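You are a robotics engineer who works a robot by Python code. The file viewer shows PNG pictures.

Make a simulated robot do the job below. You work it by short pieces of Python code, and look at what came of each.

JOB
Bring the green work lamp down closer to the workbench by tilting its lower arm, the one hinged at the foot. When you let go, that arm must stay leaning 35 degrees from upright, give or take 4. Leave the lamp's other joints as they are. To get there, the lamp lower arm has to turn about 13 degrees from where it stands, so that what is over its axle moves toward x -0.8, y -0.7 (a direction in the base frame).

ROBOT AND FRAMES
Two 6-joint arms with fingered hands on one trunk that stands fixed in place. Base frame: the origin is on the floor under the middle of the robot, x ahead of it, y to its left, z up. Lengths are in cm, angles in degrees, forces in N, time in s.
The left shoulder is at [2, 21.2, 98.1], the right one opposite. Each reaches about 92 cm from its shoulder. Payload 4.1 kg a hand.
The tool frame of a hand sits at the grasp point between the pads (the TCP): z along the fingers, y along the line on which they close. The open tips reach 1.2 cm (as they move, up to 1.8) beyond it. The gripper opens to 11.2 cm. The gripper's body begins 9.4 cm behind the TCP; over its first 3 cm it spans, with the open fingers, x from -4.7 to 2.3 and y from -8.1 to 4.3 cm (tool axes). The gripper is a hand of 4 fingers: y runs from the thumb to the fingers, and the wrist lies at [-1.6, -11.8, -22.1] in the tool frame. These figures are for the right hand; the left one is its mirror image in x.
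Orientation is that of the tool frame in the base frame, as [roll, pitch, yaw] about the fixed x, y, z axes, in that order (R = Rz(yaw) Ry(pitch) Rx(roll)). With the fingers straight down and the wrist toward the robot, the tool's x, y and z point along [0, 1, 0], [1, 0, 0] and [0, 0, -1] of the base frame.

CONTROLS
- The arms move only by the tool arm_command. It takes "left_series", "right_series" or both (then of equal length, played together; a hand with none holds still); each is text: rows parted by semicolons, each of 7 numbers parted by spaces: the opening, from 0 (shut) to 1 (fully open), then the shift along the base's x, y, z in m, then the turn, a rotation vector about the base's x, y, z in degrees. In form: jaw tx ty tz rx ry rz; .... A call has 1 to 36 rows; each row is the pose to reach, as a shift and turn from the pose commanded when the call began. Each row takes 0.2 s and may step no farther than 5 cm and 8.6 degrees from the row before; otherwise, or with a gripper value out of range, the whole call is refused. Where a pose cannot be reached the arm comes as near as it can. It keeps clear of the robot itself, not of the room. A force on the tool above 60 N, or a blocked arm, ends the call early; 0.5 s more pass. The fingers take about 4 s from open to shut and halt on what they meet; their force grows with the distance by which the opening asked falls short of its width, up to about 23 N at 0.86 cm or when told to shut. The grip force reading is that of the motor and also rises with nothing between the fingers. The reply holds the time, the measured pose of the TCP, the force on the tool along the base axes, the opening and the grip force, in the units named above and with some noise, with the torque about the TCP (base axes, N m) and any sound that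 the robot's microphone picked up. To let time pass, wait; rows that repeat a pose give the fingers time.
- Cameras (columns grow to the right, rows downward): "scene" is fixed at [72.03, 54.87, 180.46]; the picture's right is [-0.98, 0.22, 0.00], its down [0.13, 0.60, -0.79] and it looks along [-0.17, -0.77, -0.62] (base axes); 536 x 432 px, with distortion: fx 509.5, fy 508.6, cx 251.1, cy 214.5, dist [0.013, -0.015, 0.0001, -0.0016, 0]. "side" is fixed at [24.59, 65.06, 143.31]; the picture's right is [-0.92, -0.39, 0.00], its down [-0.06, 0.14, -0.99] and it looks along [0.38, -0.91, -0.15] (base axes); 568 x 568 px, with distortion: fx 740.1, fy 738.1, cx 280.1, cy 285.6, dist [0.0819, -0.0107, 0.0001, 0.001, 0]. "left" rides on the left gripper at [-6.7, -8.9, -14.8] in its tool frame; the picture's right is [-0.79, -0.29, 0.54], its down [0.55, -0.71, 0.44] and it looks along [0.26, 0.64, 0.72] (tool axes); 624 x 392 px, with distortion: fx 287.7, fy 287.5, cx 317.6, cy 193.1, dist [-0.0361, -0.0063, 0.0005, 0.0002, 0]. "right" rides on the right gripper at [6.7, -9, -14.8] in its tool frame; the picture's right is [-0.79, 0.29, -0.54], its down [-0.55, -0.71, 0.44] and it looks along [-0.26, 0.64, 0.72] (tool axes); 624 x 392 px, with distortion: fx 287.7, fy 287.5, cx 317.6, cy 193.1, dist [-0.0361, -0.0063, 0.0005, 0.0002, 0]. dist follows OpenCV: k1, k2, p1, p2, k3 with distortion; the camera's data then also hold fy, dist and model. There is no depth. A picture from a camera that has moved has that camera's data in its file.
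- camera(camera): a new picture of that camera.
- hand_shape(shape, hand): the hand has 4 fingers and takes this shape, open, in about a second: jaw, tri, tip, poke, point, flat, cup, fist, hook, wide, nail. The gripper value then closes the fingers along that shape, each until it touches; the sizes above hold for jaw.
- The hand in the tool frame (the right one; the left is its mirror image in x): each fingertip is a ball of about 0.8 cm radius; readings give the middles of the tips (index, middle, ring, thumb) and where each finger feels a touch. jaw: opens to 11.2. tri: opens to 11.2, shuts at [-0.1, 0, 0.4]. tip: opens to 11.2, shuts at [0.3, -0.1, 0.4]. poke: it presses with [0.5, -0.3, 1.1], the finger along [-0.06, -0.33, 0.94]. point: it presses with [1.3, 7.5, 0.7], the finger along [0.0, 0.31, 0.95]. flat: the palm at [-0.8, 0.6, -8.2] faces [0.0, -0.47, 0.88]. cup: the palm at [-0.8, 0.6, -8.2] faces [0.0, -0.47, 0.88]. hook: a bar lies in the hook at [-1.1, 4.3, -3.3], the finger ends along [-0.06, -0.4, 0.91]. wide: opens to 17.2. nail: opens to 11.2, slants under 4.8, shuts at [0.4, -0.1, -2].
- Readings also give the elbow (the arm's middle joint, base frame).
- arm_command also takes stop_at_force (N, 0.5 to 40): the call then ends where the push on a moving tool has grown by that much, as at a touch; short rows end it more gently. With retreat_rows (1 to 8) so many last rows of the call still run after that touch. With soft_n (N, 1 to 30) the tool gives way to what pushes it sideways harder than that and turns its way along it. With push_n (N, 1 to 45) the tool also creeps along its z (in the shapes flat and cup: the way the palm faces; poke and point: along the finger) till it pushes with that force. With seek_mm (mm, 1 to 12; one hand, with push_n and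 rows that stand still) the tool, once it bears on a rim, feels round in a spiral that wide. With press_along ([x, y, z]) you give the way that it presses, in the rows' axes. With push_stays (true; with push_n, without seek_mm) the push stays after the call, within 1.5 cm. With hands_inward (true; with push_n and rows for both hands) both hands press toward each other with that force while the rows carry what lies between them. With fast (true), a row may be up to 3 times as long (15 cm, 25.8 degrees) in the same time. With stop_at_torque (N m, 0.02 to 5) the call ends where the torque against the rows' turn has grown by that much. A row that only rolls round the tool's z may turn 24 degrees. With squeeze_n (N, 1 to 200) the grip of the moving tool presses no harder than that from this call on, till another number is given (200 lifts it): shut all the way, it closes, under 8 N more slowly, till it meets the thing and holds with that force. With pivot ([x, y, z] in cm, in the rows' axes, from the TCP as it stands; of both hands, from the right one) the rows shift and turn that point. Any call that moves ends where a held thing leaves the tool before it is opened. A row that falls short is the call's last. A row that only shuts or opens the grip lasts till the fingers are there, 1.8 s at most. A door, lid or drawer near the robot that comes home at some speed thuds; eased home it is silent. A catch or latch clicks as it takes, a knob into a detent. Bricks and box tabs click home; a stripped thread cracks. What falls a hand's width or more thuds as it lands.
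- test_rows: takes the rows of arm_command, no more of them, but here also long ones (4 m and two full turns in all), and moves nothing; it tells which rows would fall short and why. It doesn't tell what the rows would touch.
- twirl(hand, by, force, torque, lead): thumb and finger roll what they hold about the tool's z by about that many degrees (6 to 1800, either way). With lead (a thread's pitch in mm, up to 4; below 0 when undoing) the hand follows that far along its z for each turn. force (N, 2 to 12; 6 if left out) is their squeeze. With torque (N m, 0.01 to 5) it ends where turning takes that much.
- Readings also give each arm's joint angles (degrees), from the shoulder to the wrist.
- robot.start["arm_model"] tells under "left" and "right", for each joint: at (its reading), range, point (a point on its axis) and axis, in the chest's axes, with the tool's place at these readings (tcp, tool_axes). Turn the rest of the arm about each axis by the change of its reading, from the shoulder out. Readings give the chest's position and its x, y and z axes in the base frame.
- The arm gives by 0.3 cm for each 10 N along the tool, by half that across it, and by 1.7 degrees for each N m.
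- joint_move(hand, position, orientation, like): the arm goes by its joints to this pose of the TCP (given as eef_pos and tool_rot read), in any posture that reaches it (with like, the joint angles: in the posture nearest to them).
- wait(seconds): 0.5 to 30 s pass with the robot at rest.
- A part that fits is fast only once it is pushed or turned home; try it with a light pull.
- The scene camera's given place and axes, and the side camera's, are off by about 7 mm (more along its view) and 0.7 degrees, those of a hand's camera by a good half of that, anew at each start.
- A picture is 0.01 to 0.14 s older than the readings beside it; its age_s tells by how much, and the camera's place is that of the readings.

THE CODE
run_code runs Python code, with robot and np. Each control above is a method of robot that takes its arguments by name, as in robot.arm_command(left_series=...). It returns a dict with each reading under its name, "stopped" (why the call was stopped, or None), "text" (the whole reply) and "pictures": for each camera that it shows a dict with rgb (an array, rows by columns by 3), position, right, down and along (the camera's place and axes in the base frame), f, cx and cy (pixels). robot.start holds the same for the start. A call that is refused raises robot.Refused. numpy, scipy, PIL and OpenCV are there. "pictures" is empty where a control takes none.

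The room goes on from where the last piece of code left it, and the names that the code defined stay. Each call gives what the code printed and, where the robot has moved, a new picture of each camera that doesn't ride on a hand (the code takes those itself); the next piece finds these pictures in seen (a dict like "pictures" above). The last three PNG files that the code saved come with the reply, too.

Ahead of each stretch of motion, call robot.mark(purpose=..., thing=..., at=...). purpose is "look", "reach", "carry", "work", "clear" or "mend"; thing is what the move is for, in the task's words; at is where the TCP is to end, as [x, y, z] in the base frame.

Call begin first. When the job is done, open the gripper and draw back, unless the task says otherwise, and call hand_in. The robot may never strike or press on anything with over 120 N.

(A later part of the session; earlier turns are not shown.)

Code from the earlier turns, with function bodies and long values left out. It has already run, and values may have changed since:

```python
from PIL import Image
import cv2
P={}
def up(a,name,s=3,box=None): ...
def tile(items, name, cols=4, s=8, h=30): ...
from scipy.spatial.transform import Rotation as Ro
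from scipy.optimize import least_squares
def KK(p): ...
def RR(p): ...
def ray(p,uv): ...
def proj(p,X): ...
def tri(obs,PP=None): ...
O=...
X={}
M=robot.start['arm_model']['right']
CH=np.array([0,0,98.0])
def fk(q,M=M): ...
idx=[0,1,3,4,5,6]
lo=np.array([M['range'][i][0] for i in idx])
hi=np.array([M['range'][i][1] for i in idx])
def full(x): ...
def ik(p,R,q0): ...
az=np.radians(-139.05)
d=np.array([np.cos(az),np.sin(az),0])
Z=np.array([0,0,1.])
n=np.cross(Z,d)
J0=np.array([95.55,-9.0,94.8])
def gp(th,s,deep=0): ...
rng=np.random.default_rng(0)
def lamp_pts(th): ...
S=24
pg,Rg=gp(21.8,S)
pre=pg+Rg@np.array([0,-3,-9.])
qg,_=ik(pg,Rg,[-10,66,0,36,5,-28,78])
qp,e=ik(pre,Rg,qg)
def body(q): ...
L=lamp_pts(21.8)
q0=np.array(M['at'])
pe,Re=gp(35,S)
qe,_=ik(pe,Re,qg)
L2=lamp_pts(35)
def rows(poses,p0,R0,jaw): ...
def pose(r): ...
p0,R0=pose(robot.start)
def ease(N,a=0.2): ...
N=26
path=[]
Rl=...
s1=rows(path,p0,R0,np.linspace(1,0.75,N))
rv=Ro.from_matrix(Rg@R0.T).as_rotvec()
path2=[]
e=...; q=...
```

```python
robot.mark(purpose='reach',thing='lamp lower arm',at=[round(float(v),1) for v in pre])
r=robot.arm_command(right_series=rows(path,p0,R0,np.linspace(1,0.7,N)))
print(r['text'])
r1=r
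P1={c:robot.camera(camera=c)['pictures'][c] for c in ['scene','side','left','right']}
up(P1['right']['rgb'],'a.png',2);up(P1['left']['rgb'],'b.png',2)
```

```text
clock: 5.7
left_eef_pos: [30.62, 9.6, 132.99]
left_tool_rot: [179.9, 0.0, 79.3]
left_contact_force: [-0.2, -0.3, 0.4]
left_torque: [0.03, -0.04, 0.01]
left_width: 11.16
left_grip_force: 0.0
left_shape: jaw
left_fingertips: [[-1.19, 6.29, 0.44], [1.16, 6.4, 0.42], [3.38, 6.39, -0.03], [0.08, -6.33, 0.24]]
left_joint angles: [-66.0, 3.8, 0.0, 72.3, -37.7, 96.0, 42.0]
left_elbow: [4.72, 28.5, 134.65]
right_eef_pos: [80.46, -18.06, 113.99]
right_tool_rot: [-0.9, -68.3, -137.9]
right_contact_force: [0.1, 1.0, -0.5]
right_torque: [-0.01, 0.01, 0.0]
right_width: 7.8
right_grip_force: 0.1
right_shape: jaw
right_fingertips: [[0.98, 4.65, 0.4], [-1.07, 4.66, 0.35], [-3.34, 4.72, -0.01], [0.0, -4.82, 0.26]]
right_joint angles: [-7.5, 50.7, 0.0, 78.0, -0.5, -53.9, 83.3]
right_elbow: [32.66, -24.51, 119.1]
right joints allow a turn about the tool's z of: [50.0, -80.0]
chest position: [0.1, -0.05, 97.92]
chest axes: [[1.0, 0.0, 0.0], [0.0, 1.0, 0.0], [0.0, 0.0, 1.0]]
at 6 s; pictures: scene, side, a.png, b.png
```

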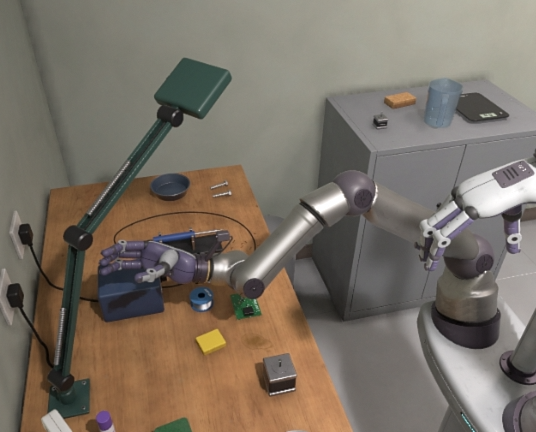

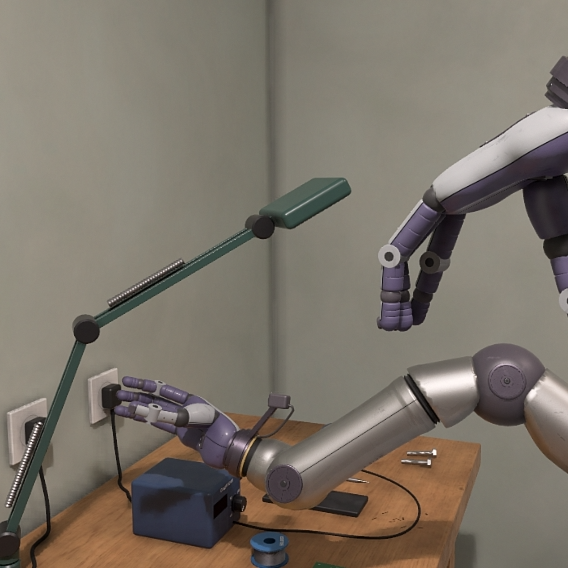

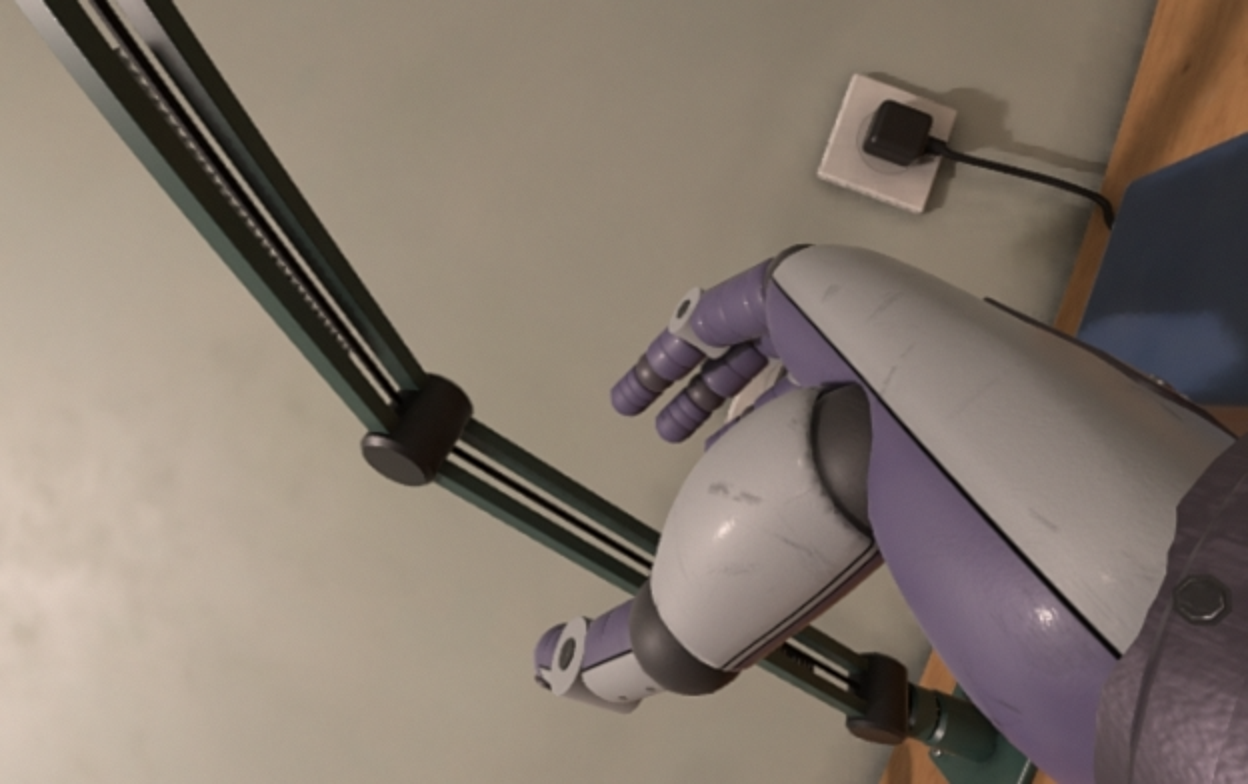

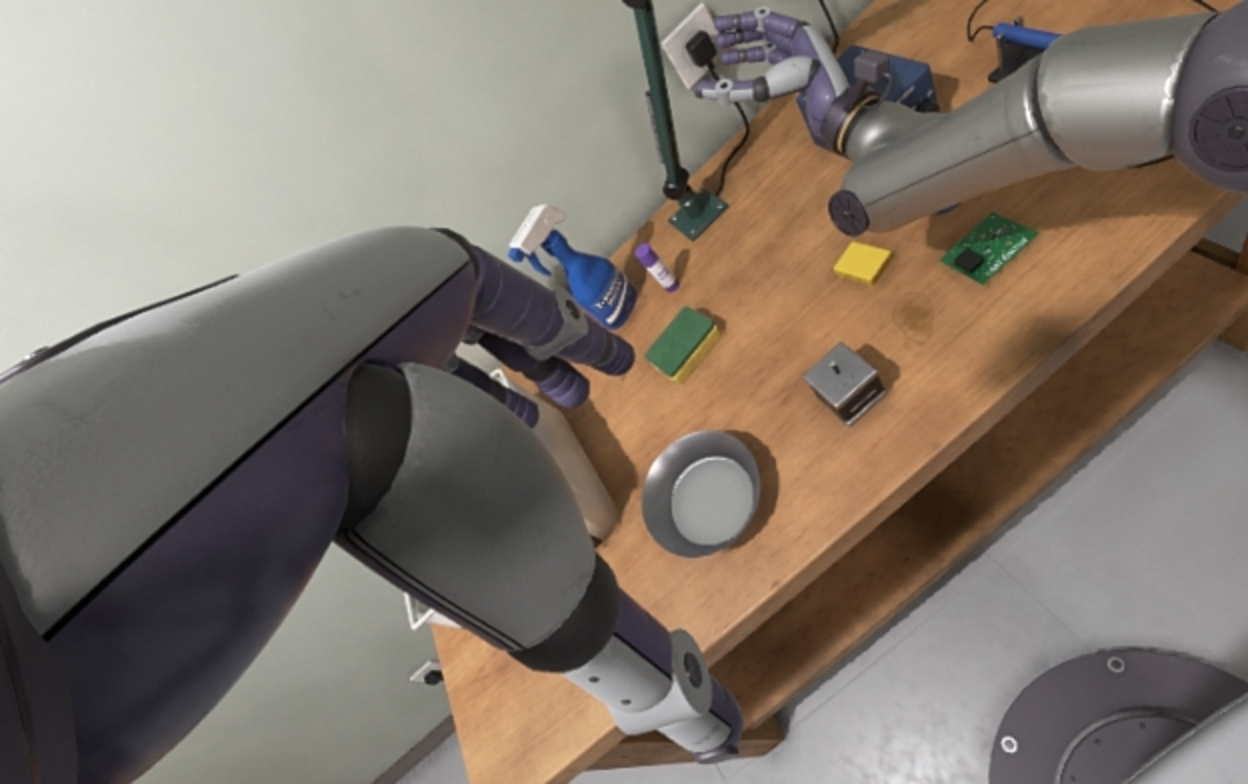

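```python
p1,R1=pose(r1)
tips1=p1+np.array(r1['right_fingertips'])@R1.T
for c in P1: print(c,proj(P1[c],tips1).tolist())
print(proj(P1['right'],[X['J0'],X['J1'],X['J0f'],X['J1f']]))
tile([(P1['scene']['rgb'],125,260),(P1['side']['rgb'],135,400),(P1['left']['rgb'],365,30),
      (P1['right']['rgb'],328,205),(P1['right']['rgb'],208,215),(P1['right']['rgb'],440,350)],'a.png',cols=3)
tips0=p0+np.array(robot.start['right_fingertips'])@R0.T
pl0=np.array(robot.start['left_eef_pos']);Rl0=Ro.from_euler('xyz',robot.start['left_tool_rot'],degrees=True).as_matrix()
tipsl=pl0+np.array(robot.start['left_fingertips'])@Rl0.T
print('scene',proj(P['scene'],tips0),proj(P['scene'],tipsl));print('side',proj(P['side'],tips0),proj(P['side'],tipsl));print(proj(P['left'],tipsl),proj(P['right'],tips0))
tile([(P['scene']['rgb'],395,150),(P['scene']['rgb'],505,240),(P['side']['rgb'],395,310),
      (P['left']['rgb'],295,190),(P1['right']['rgb'],285,330),(P['scene']['rgb'],335,150)],'b.png',cols=3)
```

```text
scene [[105.57416099571148, 250.8369867318185], [104.46427912120751, 260.2859800355728], [104.32637790133353, 270.0724642941208], [140.48835585557083, 275.8482300168932]]
side [[134.28931904255666, 374.9914038715795], [129.55653099217966, 388.55452871519867], [126.31396360686063, 404.04635840791167], [142.2513676261812, 400.31379080186895]]
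left [[361.94457490698403, 9.35177724577673], [362.79183236962643, 17.867169448757807], [364.99579475920007, 26.673886335897663], [353.68085688158214, 42.413490631847]]
right [[318.78933350596293, 193.7325077077047], [340.83650105457315, 208.45692576793905], [366.7800538164278, 222.03059340869964], [284.0477210228234, 329.8161567588749]]
[[446.35 353.71]
 [215.01 218.13]
 [449.11 368.65]
 [203.02 235.74]]
scene [[332.95 161.74]
 [330.75 154.63]
 [328.78 147.06]
 [399.31 155.95]] [[423.18 244.57]
 [427.47 255.77]
 [433.28 264.56]
 [515.54 247.85]]
side [[445.54 292.93]
 [452.3  289.23]
 [458.85 284.31]
 [565.01 299.43]] [[423.37 311.34]
 [409.92 315.57]
 [397.95 314.31]
 [592.67 330.64]]
[[312.03 176.83]
 [288.14 192.52]
 [263.53 205.4 ]
 [358.85 359.22]] [[324.54 177.35]
 [348.48 192.48]
 [372.48 206.02]
 [277.88 358.54]]
at 6 s; pictures: a.png, b.png
```

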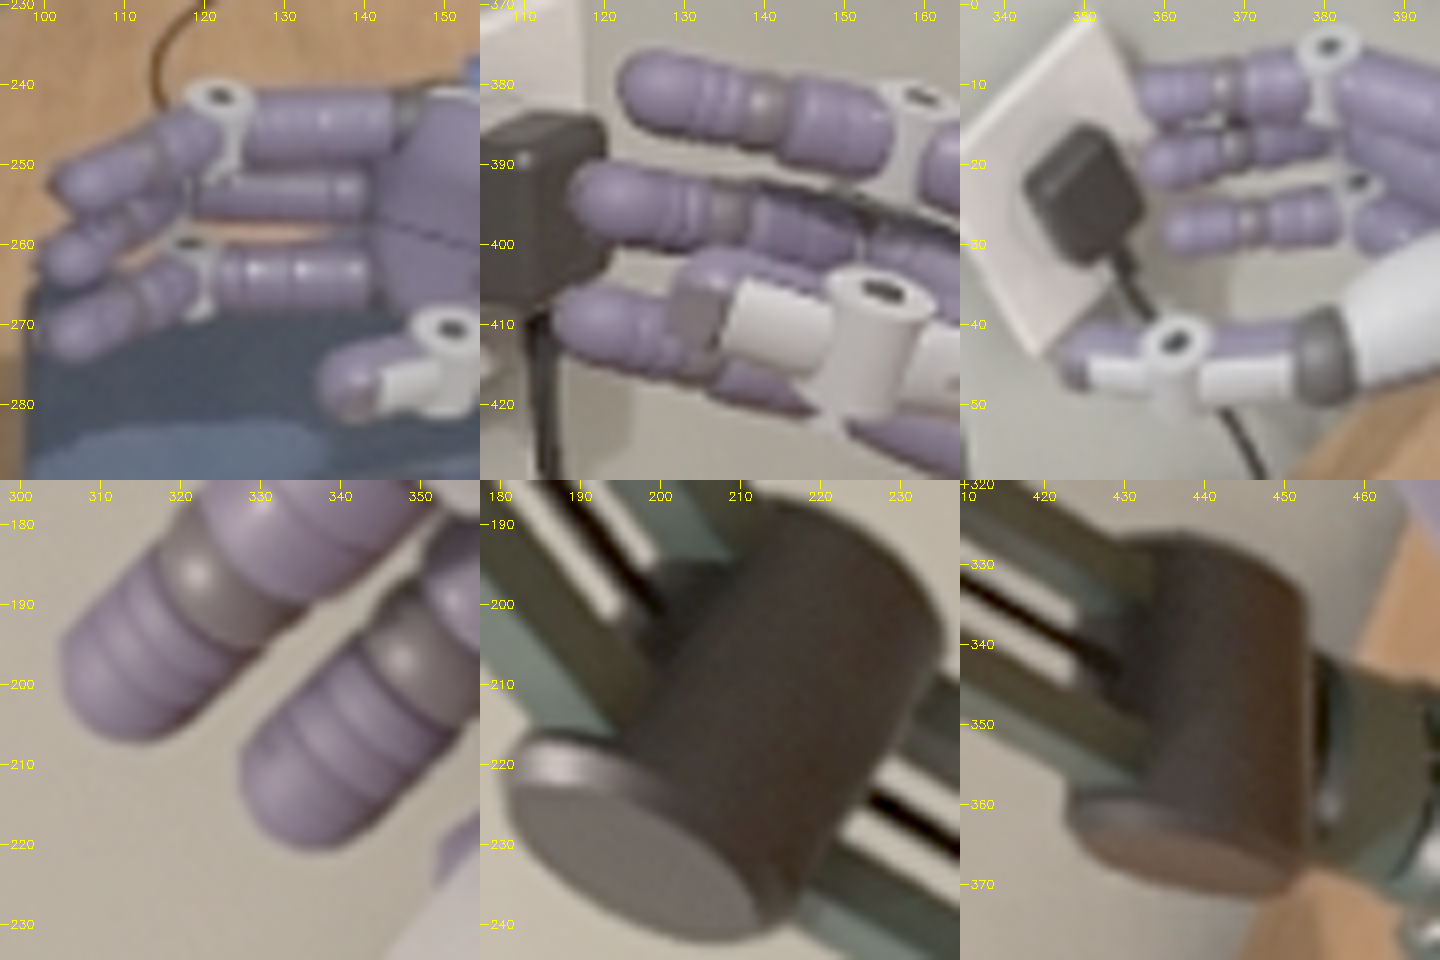

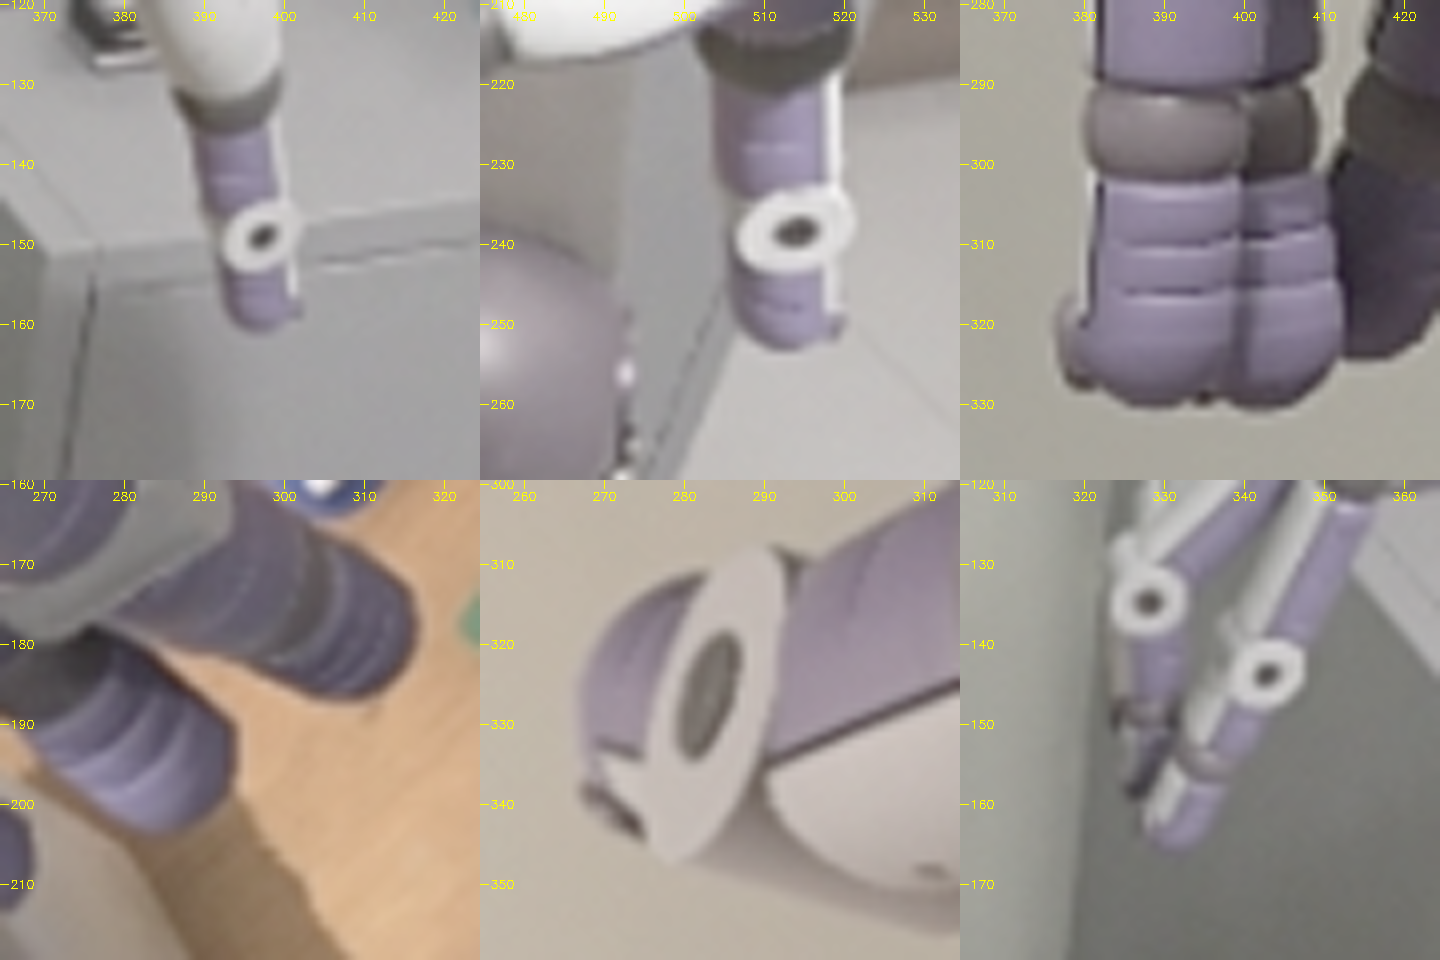

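```python
cams=['scene','side','left','right']
def corr(p,x):
    q=dict(p);R=RR(p);q['position']=np.array(p['position'])+R.T@x[:3]
    R2=Ro.from_rotvec(np.radians(x[3:])).as_matrix()@R
    q['right'],q['down'],q['along']=R2;return q
known=[('scene',P1,tips1[0],(104.7,252.4)),('scene',P1,tips1[1],(103.5,261.6)),('scene',P1,tips1[2],(103.6,271.3)),('scene',P1,tips1[3],(138.8,277.5)),
('side',P1,tips1[0],(126.8,380.8)),('side',P1,tips1[1],(121.3,394.4)),('side',P1,tips1[2],(118.8,409.6)),('side',P1,tips1[3],(134.5,406.8)),
('left',P1,tips1[0],(359.7,10.8)),('left',P1,tips1[1],(360.4,19.8)),('left',P1,tips1[2],(362.8,28.3)),('left',P1,tips1[3],(350.8,44.3)),
('right',P1,tips1[0],(314.5,198)),('right',P1,tips1[1],(336.4,212)),
('scene',P,tips0[3],(397,156.8)),('scene',P,tips0[0],(331.5,162.5)),('scene',P,tipsl[3],(512.5,247.5)),
('side',P,tipsl[2],(389,320.5)),('side',P,tipsl[1],(402,321)),('side',P,tipsl[0],(415.5,315.5)),
('left',P,tipsl[0],(307.5,178)),('left',P,tipsl[1],(284.7,194.3))]
OB={k:[(c,P,uv) for c,uv in o.items()] for k,o in O.items()}
OB['J0'].append(('right',P1,(439,349)));OB['J1'].append(('right',P1,(208.5,213.5)))
OB['J0f'].append(('right',P1,(437.5,366)));OB['J1f'].append(('right',P1,(196.7,231.8)))
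keys=list(OB)
def res(x):
    C={c:x[6*i:6*i+6] for i,c in enumerate(cams)};e=[]
    for c,PP,Xk,uv in known: e+=list((proj(corr(PP[c],C[c]),Xk)[0]-uv)/(1.5 if np.linalg.norm(Xk-PP[c]['position'])<30 else 0.8))
    for j,k in enumerate(keys):
        for c,PP,uv in OB[k]: e+=list((proj(corr(PP[c],C[c]),x[24+3*j:27+3*j])[0]-uv)/0.7)
    for c in cams:
        s=1 if c in('scene','side') else .6
        e+=list(C[c]/np.array([.5,.5,.8,.5,.5,.5])/s)
    return np.array(e)
sol=least_squares(res,np.r_[np.zeros(24),np.concatenate([X[k] for k in keys])])
C={c:sol.x[6*i:6*i+6] for i,c in enumerate(cams)};XX={k:sol.x[24+3*j:27+3*j] for j,k in enumerate(keys)}
print(C,XX,sol.fun,sep='\n')
for a,b in [('J0','J1'),('J1','J2'),('J0f','J1f'),('J1f','J2f'),('J0','J2'),('J1','J1f')]:
    v=XX[b]-XX[a];print(a,b,v,np.linalg.norm(v),np.degrees(np.arctan2(np.hypot(*v[:2]),v[2])),np.degrees(np.arctan2(v[1],v[0])))
# overlay of bar edges
u=XX['J1']-XX['J0'];u/=np.linalg.norm(u);w=np.cross(u,n)
pc=corr(P1['right'],C['right']);a=cv2.resize(((pc['rgb']/255)**.6*255).astype(np.uint8),None,fx=5,fy=5,interpolation=cv2.INTER_CUBIC)
for b,c,col in[(-1.45,.6,(255,0,0)),(-1.45,-.6,(255,255,0)),(1.45,-.6,(0,255,255)),(0,0,(255,0,255))]:
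    for uv in proj(pc,[XX['J0']+s*u+b*n+c*w for s in np.arange(2,29)]): cv2.circle(a,tuple(((uv+.5)*5).astype(int)),2,col,-1)
Image.fromarray(a[850:1950,850:2350]).save('a.png')
```

```text
{'scene': array([ 0.07,  0.15, -0.23, -0.22, -0.14, -0.22]), 'side': array([ 0.38, -0.48,  0.56, -0.  , -0.37, -0.62]), 'left': array([ 0.22, -0.07, -0.09, -0.16, -0.23, -0.06]), 'right': array([ 0.19, -0.36, -0.58,  0.26, -0.29,  0.04])}
{'J0': array([95.07, -9.48, 95.41]), 'J1': array([ 86.57, -16.86, 123.27]), 'J2': array([ 67.9 , -33.17, 136.39]), 'J0f': array([93.79, -8.08, 95.55]), 'J1f': array([ 85.31, -15.37, 123.26]), 'J2f': array([ 66.72, -31.79, 136.41]), 'scr1': array([ 92.16, -12.43,  88.84]), 'scr2': array([92.06, -6.66, 88.92]), 'spool': array([ 65.36, -29.49,  90.7 ]), 'motor': array([52.96, -4.17, 95.42])}
[-0.45  0.1  -0.31  0.41 -0.57  0.52  0.62 -0.27  0.03 -0.13  1.11  0.02  0.36  0.57  0.38 -0.4  -0.24  0.27 -0.02 -0.4  -0.22 -0.08  0.58 -0.43
  0.17 -0.54 -0.09 -0.38 -0.01 -0.11 -0.73  0.26  0.47  0.07  0.6  -0.72 -0.4  -0.21 -0.27  0.89  0.41  0.4  -0.2  -0.05  0.17 -1.97 -1.05  0.37
  0.46  0.67  0.05  0.04  0.08  0.23  0.19 -0.17 -0.17  0.    0.05  0.01  0.13 -0.21 -0.13  0.14 -0.05  0.39  0.03 -0.4   0.19  0.06 -0.09  0.7
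  0.1   0.   -0.18 -0.26  0.06 -0.1  -0.06  0.07  0.17  0.25  0.01 -0.19  0.22 -0.09  0.02 -0.05 -0.18  0.33  0.27  0.   -0.29  0.01 -0.14 -0.26
  0.46  0.18 -0.45  0.06  0.37  0.31 -0.62 -0.73  0.03  0.59  0.14  0.3  -0.28 -0.43 -0.27 -0.44  0.76 -0.96  0.71 -0.01 -0.73 -1.24  0.72 -0.23
 -0.19 -0.53 -0.76 -0.21  0.64 -1.2  -1.2   0.87 -0.96  0.15]
J0 J1 [-8.5  -7.38 27.87] 30.05291347097648 21.997528379596204 -139.02845621444098
J1 J2 [-18.68 -16.31  13.12] 28.0523064209932 62.12369705275444 -138.86440260261074
J0f J1f [-8.48 -7.28 27.71] 29.878119703721858 21.971299934355486 -139.33706558353154
J1f J2f [-18.59 -16.43  13.15] 28.078504338700313 62.08014439689325 -138.53519347064173
J0 J2 [-27.18 -23.69  40.98] 54.58342633378195 41.340147213086794 -138.915623704195
J1 J1f [-1.26  1.49 -0.01] 1.9517535463583113 90.30724959095551 130.2121387834592
at 6 s; pictures: a.png
```

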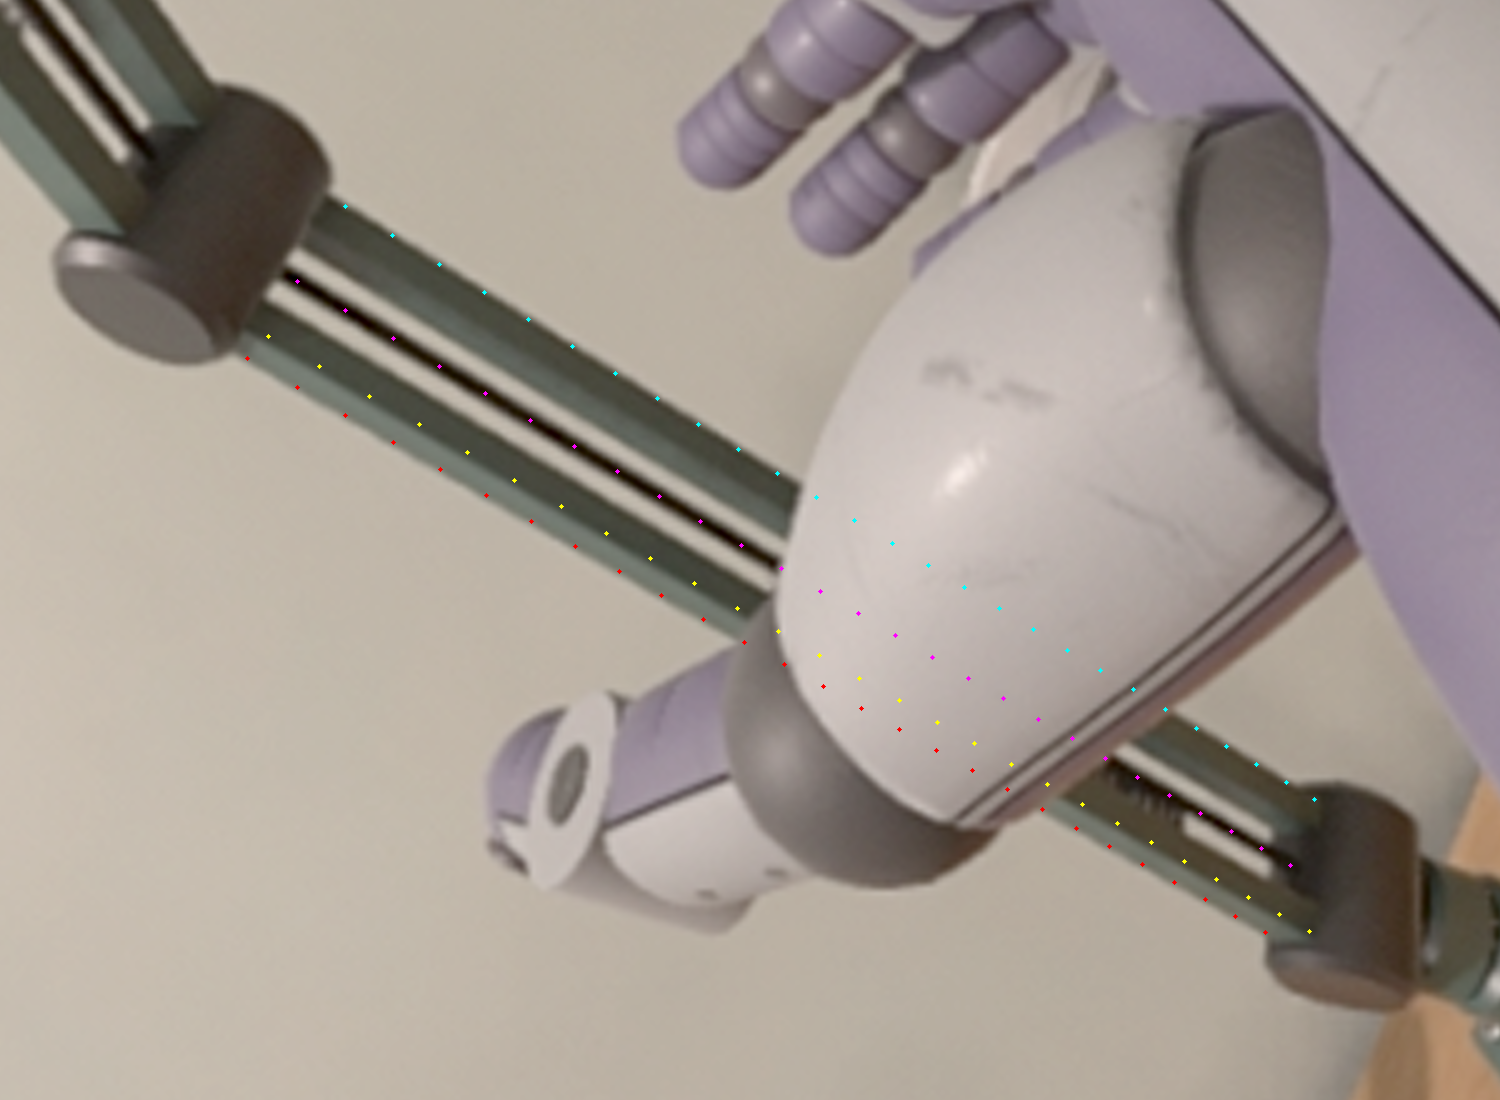

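```python
rr=robot.camera(camera='right');print(rr['text'])
print(R1.T@(P1['right']['position']-p1),R0.T@(P['right']['position']-p0))
print(RR(P1['right'])@R1,RR(P['right'])@R0)
J0=XX['J0'].copy();az=np.radians(-139.03);d=np.array([np.cos(az),np.sin(az),0]);n=np.cross(Z,d)
pc_,Rc_=path[-1]
pg,Rg=gp(22,S)
off=Rg.T@(pc_-pg);print(pg,off)
Na=9;app=[]
for t in ease(Na,.3):
    ty=1-(1-t)**2
    app.append((pg+Rg@(off*np.array([1-ty,1-ty,1-t])),Ro.from_rotvec(Ro.from_matrix(Rg@Rc_.T).as_rotvec()*ty).as_matrix()@Rc_))
arc=[gp(22+13*t,S) for t in ease(14,.25)]
print(robot.test_rows(right_series=rows(app+arc,pc_,Rc_,.5))['text'])
```

```text
taken
[  6.49  -8.89 -14.76] [  6.69  -9.12 -14.83]
[[-0.79  0.29 -0.54]
 [-0.55 -0.71  0.44]
 [-0.26  0.64  0.72]] [[-0.79  0.29 -0.54]
 [-0.55 -0.71  0.44]
 [-0.26  0.64  0.72]]
[ 88.29 -15.37 117.66] [-0.78 -3.05 -8.52]
every row is in reach
right fingertips at the last pose, as now bent (base frame): [[87.5, -22.2, 116.2], [88.5, -21.4, 114.5], [89.2, -20.8, 112.5], [81.7, -14.7, 115.3]]
at 6 s; pictures: scene, side
```

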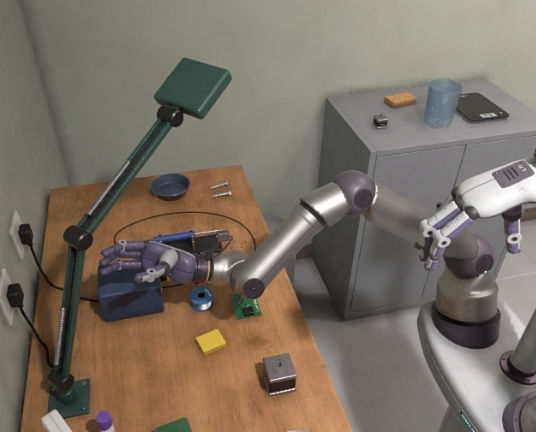

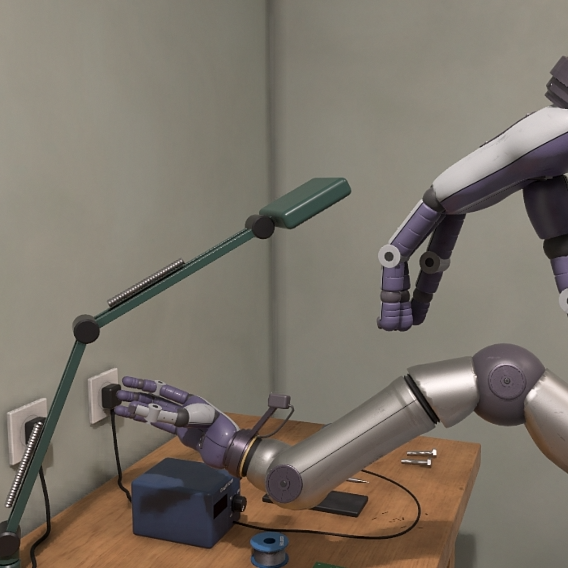

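```python
def show(r): print('\n'.join(l for l in r['text'].split('\n') if not l.startswith(('left','chest'))),r['stopped'])
robot.mark(purpose='reach',thing='lamp lower arm',at=[round(float(v),1) for v in pg])
r2=robot.arm_command(right_series=rows(app,pc_,Rc_,np.linspace(.67,.42,Na)))
pc_,Rc_=app[-1];show(r2)
P2={c:robot.camera(camera=c)['pictures'][c] for c in cams}
def overlay(PP,th,name):
    t=np.radians(th);u=np.sin(t)*d+np.cos(t)*Z;w=np.cross(u,n);T=[]
    for c,h in [('scene',50),('side',75),('left',50),('right',150)]:
        pc=corr(PP[c],C[c]);s=600//(2*h);cu,cv=proj(pc,J0+S*u)[0].astype(int)
        a=np.array(Image.fromarray(((pc['rgb']/255)**.6*255).astype(np.uint8)).crop((cu-h,cv-h,cu+h,cv+h)))
        a=cv2.resize(a,None,fx=s,fy=s,interpolation=cv2.INTER_CUBIC)
        for b,cc,col in[(-1.45,.6,(255,0,0)),(-1.45,-.6,(255,255,0)),(1.45,-.6,(0,255,255)),(1.45,.6,(255,0,255))]:
            for uv in proj(pc,[J0+k*u+b*n+cc*w for k in np.arange(2,29)]): cv2.circle(a,tuple(((uv-[cu-h,cv-h]+.5)*s).astype(int)),1,col,-1)
        T.append(a)
    Image.fromarray(np.vstack([np.hstack(T[:2]),np.hstack(T[2:])])).save(name)
overlay(P2,22,'a.png')
```

```text
clock: 8.0
right_eef_pos: [88.19, -15.45, 117.81]
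right_tool_rot: [-0.9, -68.4, -137.9]
right_contact_force: [0.5, -0.5, -0.3]
right_torque: [0.01, 0.01, -0.01]
right_width: 4.34
right_grip_force: 0.0
right_shape: jaw
right_fingertips: [[0.93, 2.83, 0.43], [-1.08, 3.16, 0.37], [-3.03, 3.16, 0.05], [0.07, -2.57, 0.24]]
right_joint angles: [-10.0, 64.9, 0.0, 39.0, 4.1, -29.2, 78.8]
right_elbow: [36.65, -19.72, 112.24]
right joints allow a turn about the tool's z of: [50.0, -20.0] None
at 8 s; pictures: scene, side, a.png
```

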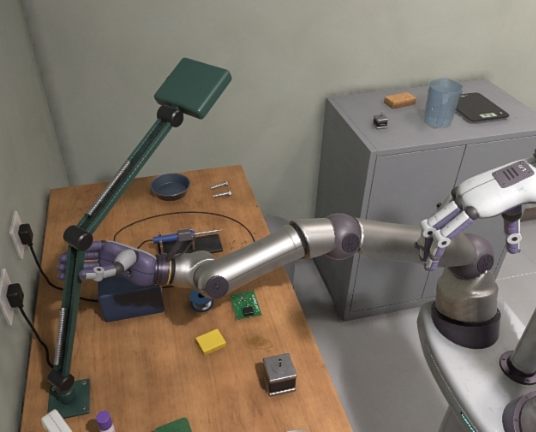

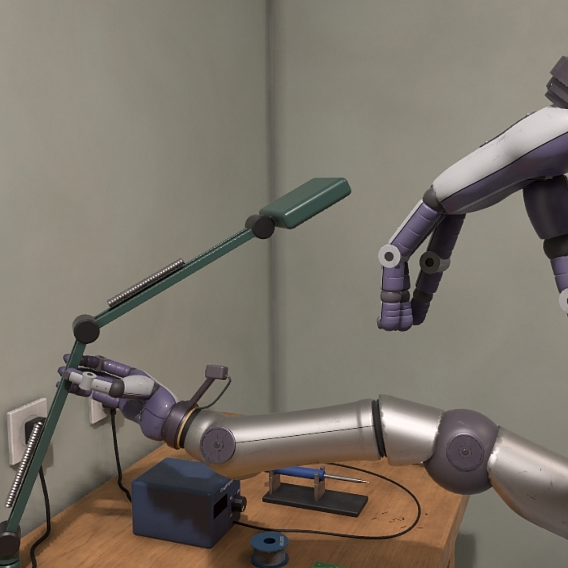

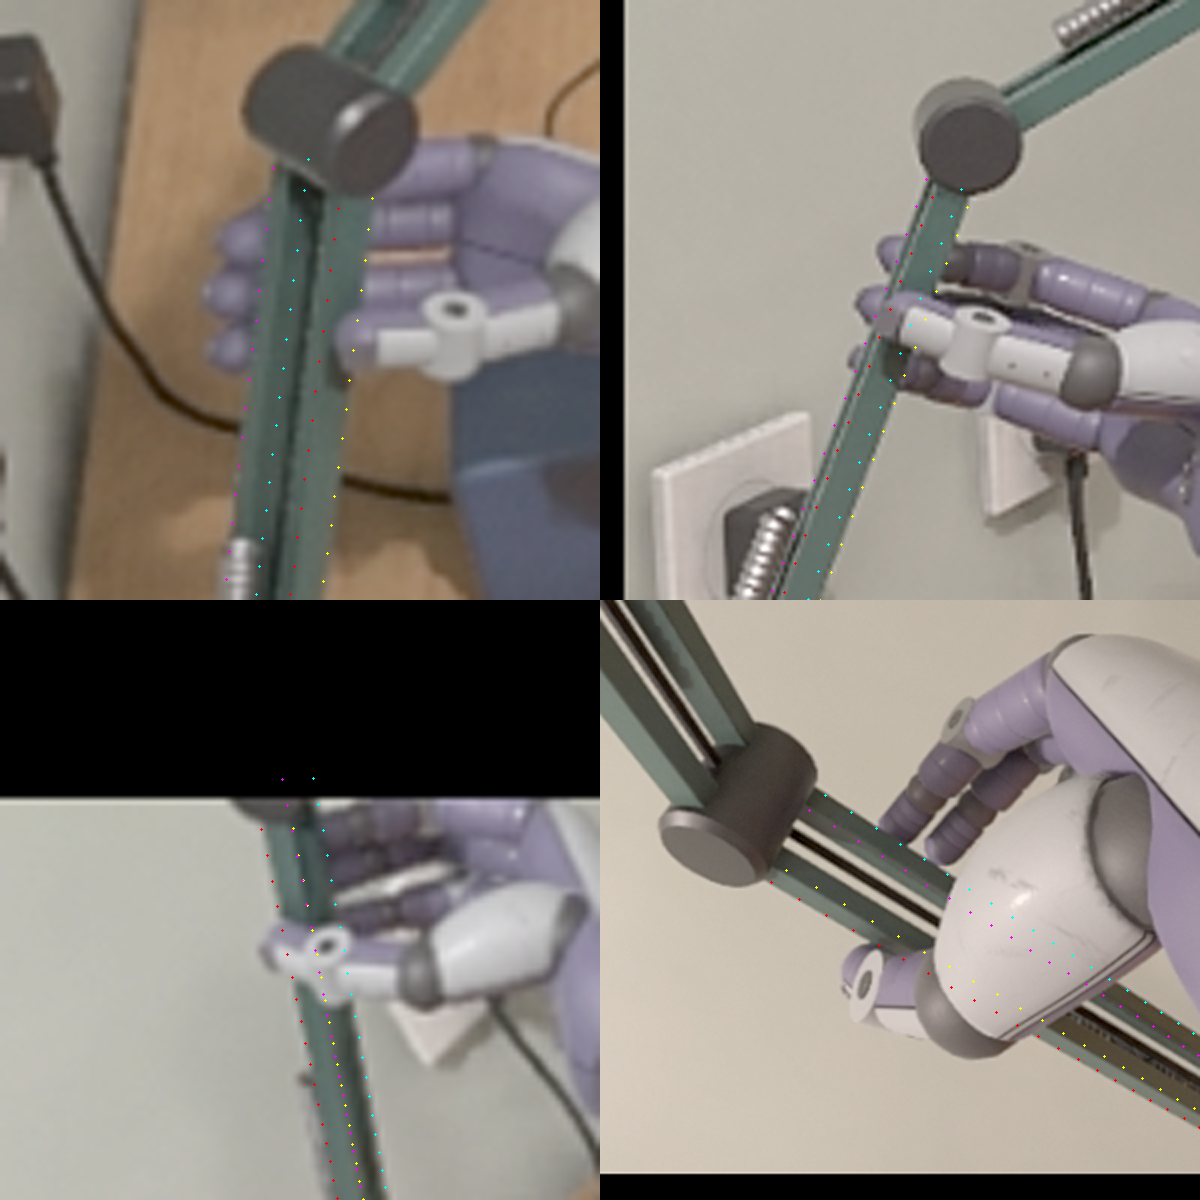

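```python
robot.mark(purpose='reach',thing='lamp lower arm',at=[round(float(v),1) for v in pg])
r3=robot.arm_command(right_series='0 0 0 0 0 0 0')
show(r3)
P3={c:robot.camera(camera=c)['pictures'][c] for c in cams}
overlay(P3,22,'a.png')
```

```text
clock: 9.6
right_eef_pos: [88.22, -15.48, 117.84]
right_tool_rot: [0.8, -68.0, -139.7]
right_contact_force: [0.0, -0.8, -0.1]
right_mean force: [0.68, -0.36, 0.24]
right_torque: [-0.1, -0.09, -0.08]
right_width: 2.8
right_grip_force: 23.3
right_shape: jaw
right_fingertips: [[0.83, 2.08, 0.42], [-1.19, 2.31, 0.42], [-2.93, 2.14, 0.01], [0.06, -2.16, 0.36]]
right_touch: [[0.82, 1.64, 0.33], [-1.16, 1.6, 0.42], [-3.0, 1.57, -0.02], [0.07, -1.62, 0.23]]
right_joint angles: [-10.0, 65.3, 0.0, 38.6, 3.6, -29.7, 78.9]
right_elbow: [37.03, -19.7, 111.64]
right joints allow a turn about the tool's z of: [50.0, -20.0] None
at 10 s; pictures: scene, side, a.png
```

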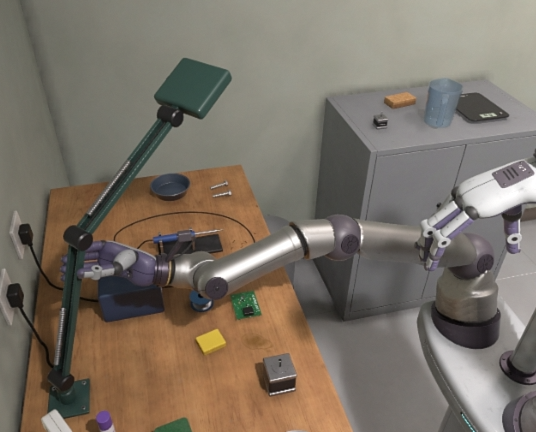

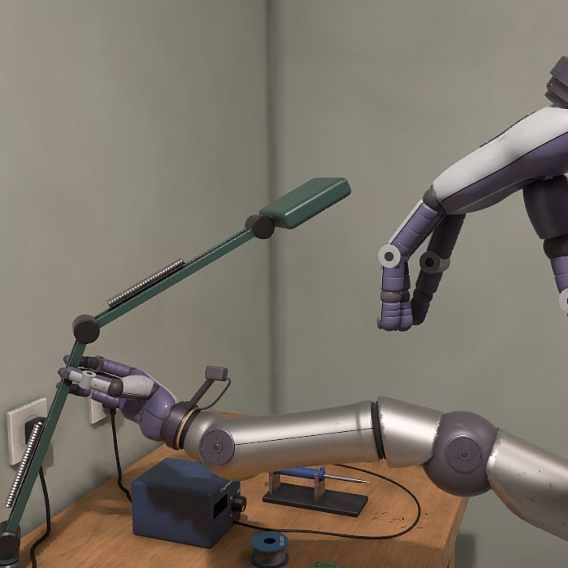

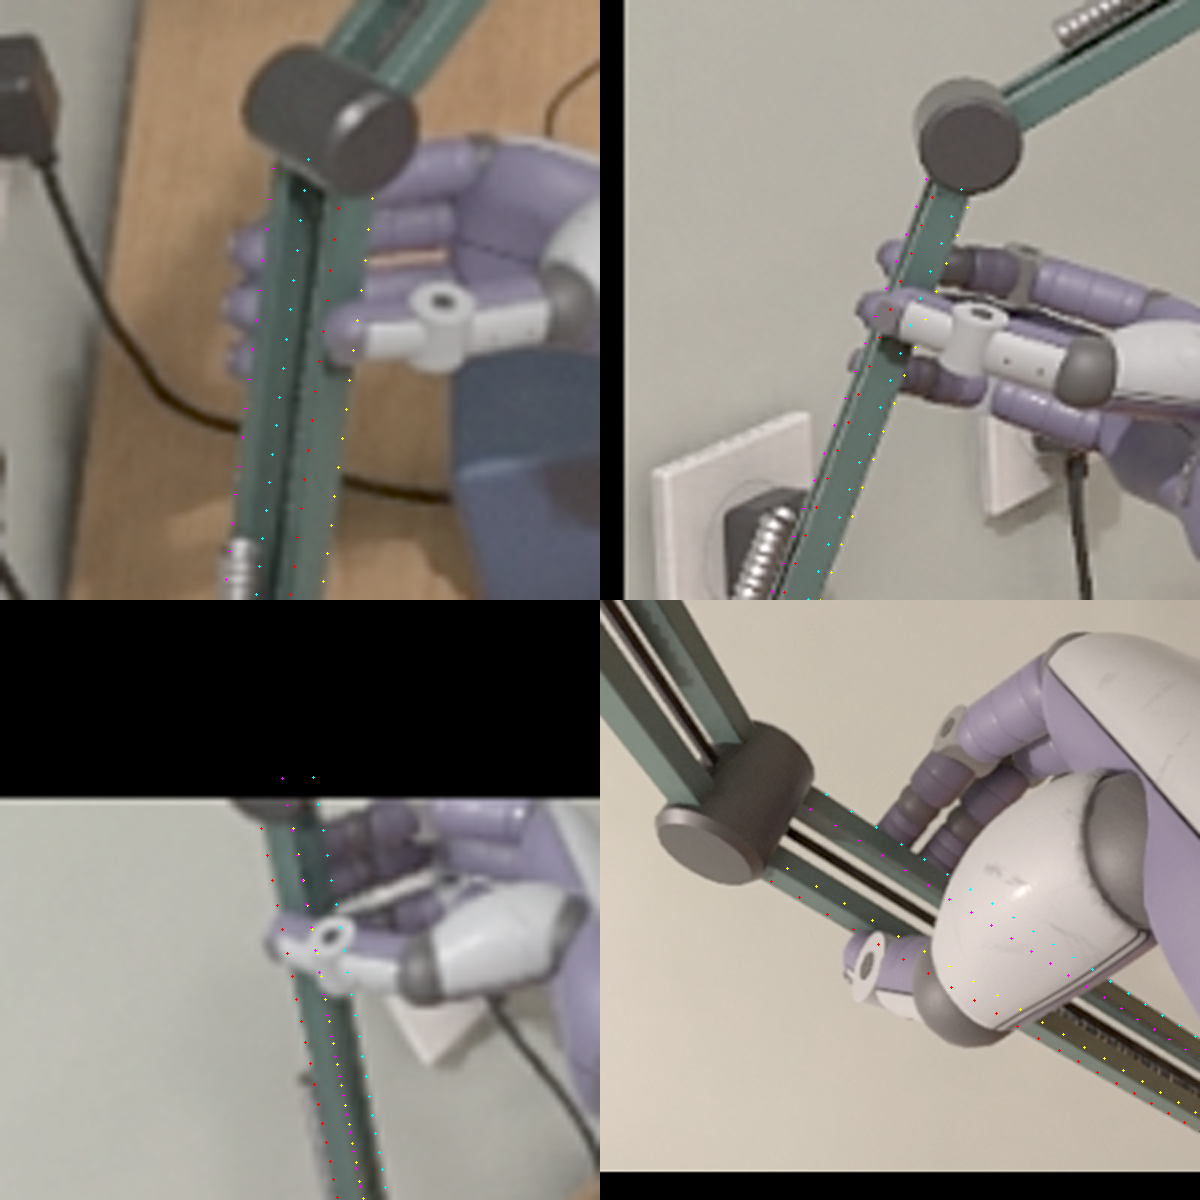

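```python
arc=[gp(22+13.3*t,S) for t in ease(14,.25)]
robot.mark(purpose='work',thing='lamp lower arm',at=[round(float(v),1) for v in arc[-1][0]])
r4=robot.arm_command(right_series=rows(arc,pc_,Rc_,0),stop_at_force=28)
show(r4);print(arc[-1][0])
P4={c:robot.camera(camera=c)['pictures'][c] for c in cams}
overlay(P4,35,'a.png')
```

```text
clock: 12.8
right_eef_pos: [84.6, -18.54, 115.29]
right_tool_rot: [0.3, -55.0, -139.5]
right_contact_force: [2.5, 2.2, 3.2]
right_torque: [-0.09, -0.05, -0.05]
right_width: 2.66
right_grip_force: 22.7
right_shape: jaw
right_fingertips: [[0.83, 2.08, 0.42], [-1.19, 2.31, 0.42], [-2.93, 2.14, 0.01], [-0.03, -2.14, 0.32]]
right_touch: [[0.74, 1.54, 0.38], [-1.09, 1.61, 0.32], [-3.03, 1.6, 0.0], [0.02, -1.62, 0.24]]
right_joint angles: [-7.1, 64.5, 0.0, 54.0, -1.6, -54.7, 91.8]
right_elbow: [36.73, -21.52, 111.39]
right joints allow a turn about the tool's z of: [50.0, -30.0] None
[ 84.6  -18.57 114.99]
at 13 s; pictures: scene, side, a.png
```

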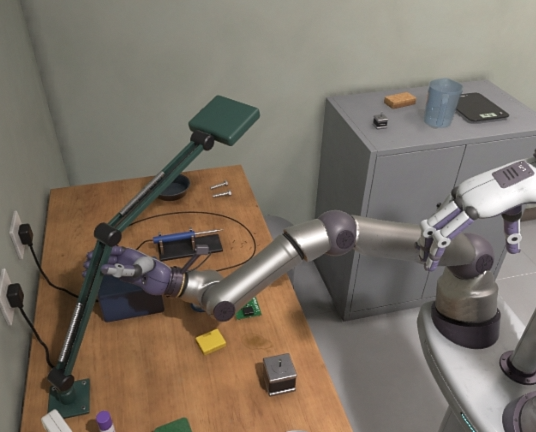

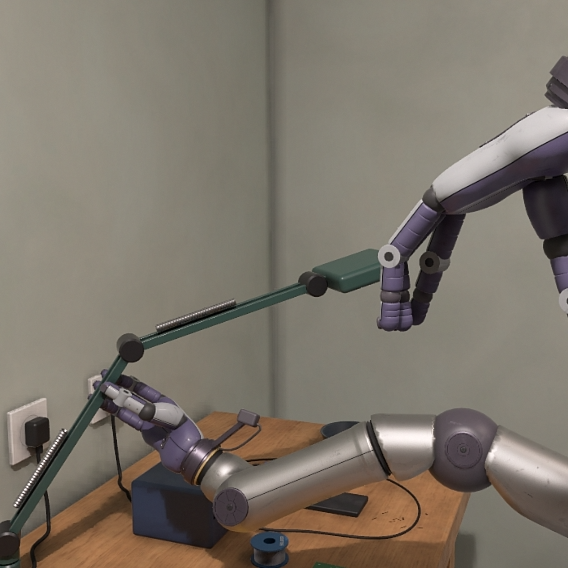

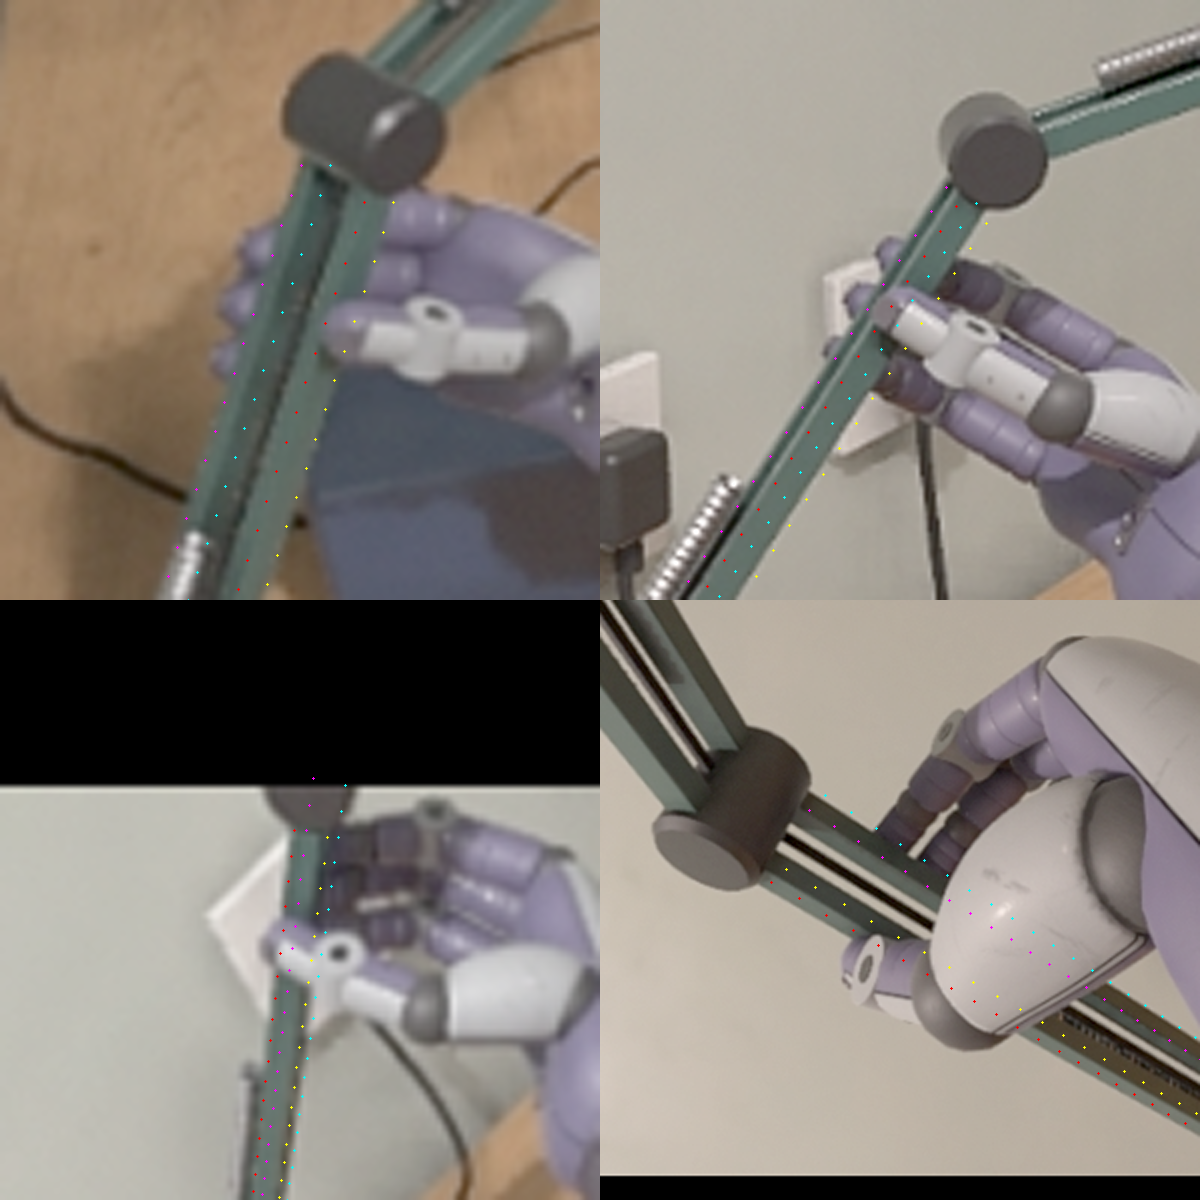

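```python
pc_,Rc_=arc[-1]
robot.mark(purpose='clear',thing='lamp lower arm',at=[round(float(v),1) for v in pc_])
r5=robot.arm_command(right_series='0.5 0 0 0 0 0 0')
show(r5)
P5={c:robot.camera(camera=c)['pictures'][c] for c in cams}
overlay(P5,35,'a.png')
```

```text
clock: 14.7
right_eef_pos: [84.6, -18.54, 115.29]
right_tool_rot: [0.3, -55.0, -139.5]
right_contact_force: [0.5, -0.3, 1.1]
right_mean force: [0.38, -0.24, 0.37]
right_torque: [-0.01, -0.04, -0.04]
right_width: 5.54
right_grip_force: 0.0
right_shape: jaw
right_fingertips: [[0.96, 3.4, 0.44], [-1.15, 3.62, 0.39], [-3.2, 3.63, -0.03], [0.09, -3.69, 0.29]]
right_joint angles: [-7.1, 64.5, 0.0, 54.0, -1.5, -54.7, 91.8]
right_elbow: [36.73, -21.52, 111.39]
right joints allow a turn about the tool's z of: [50.0, -30.0] None
at 15 s; pictures: scene, side, a.png
```

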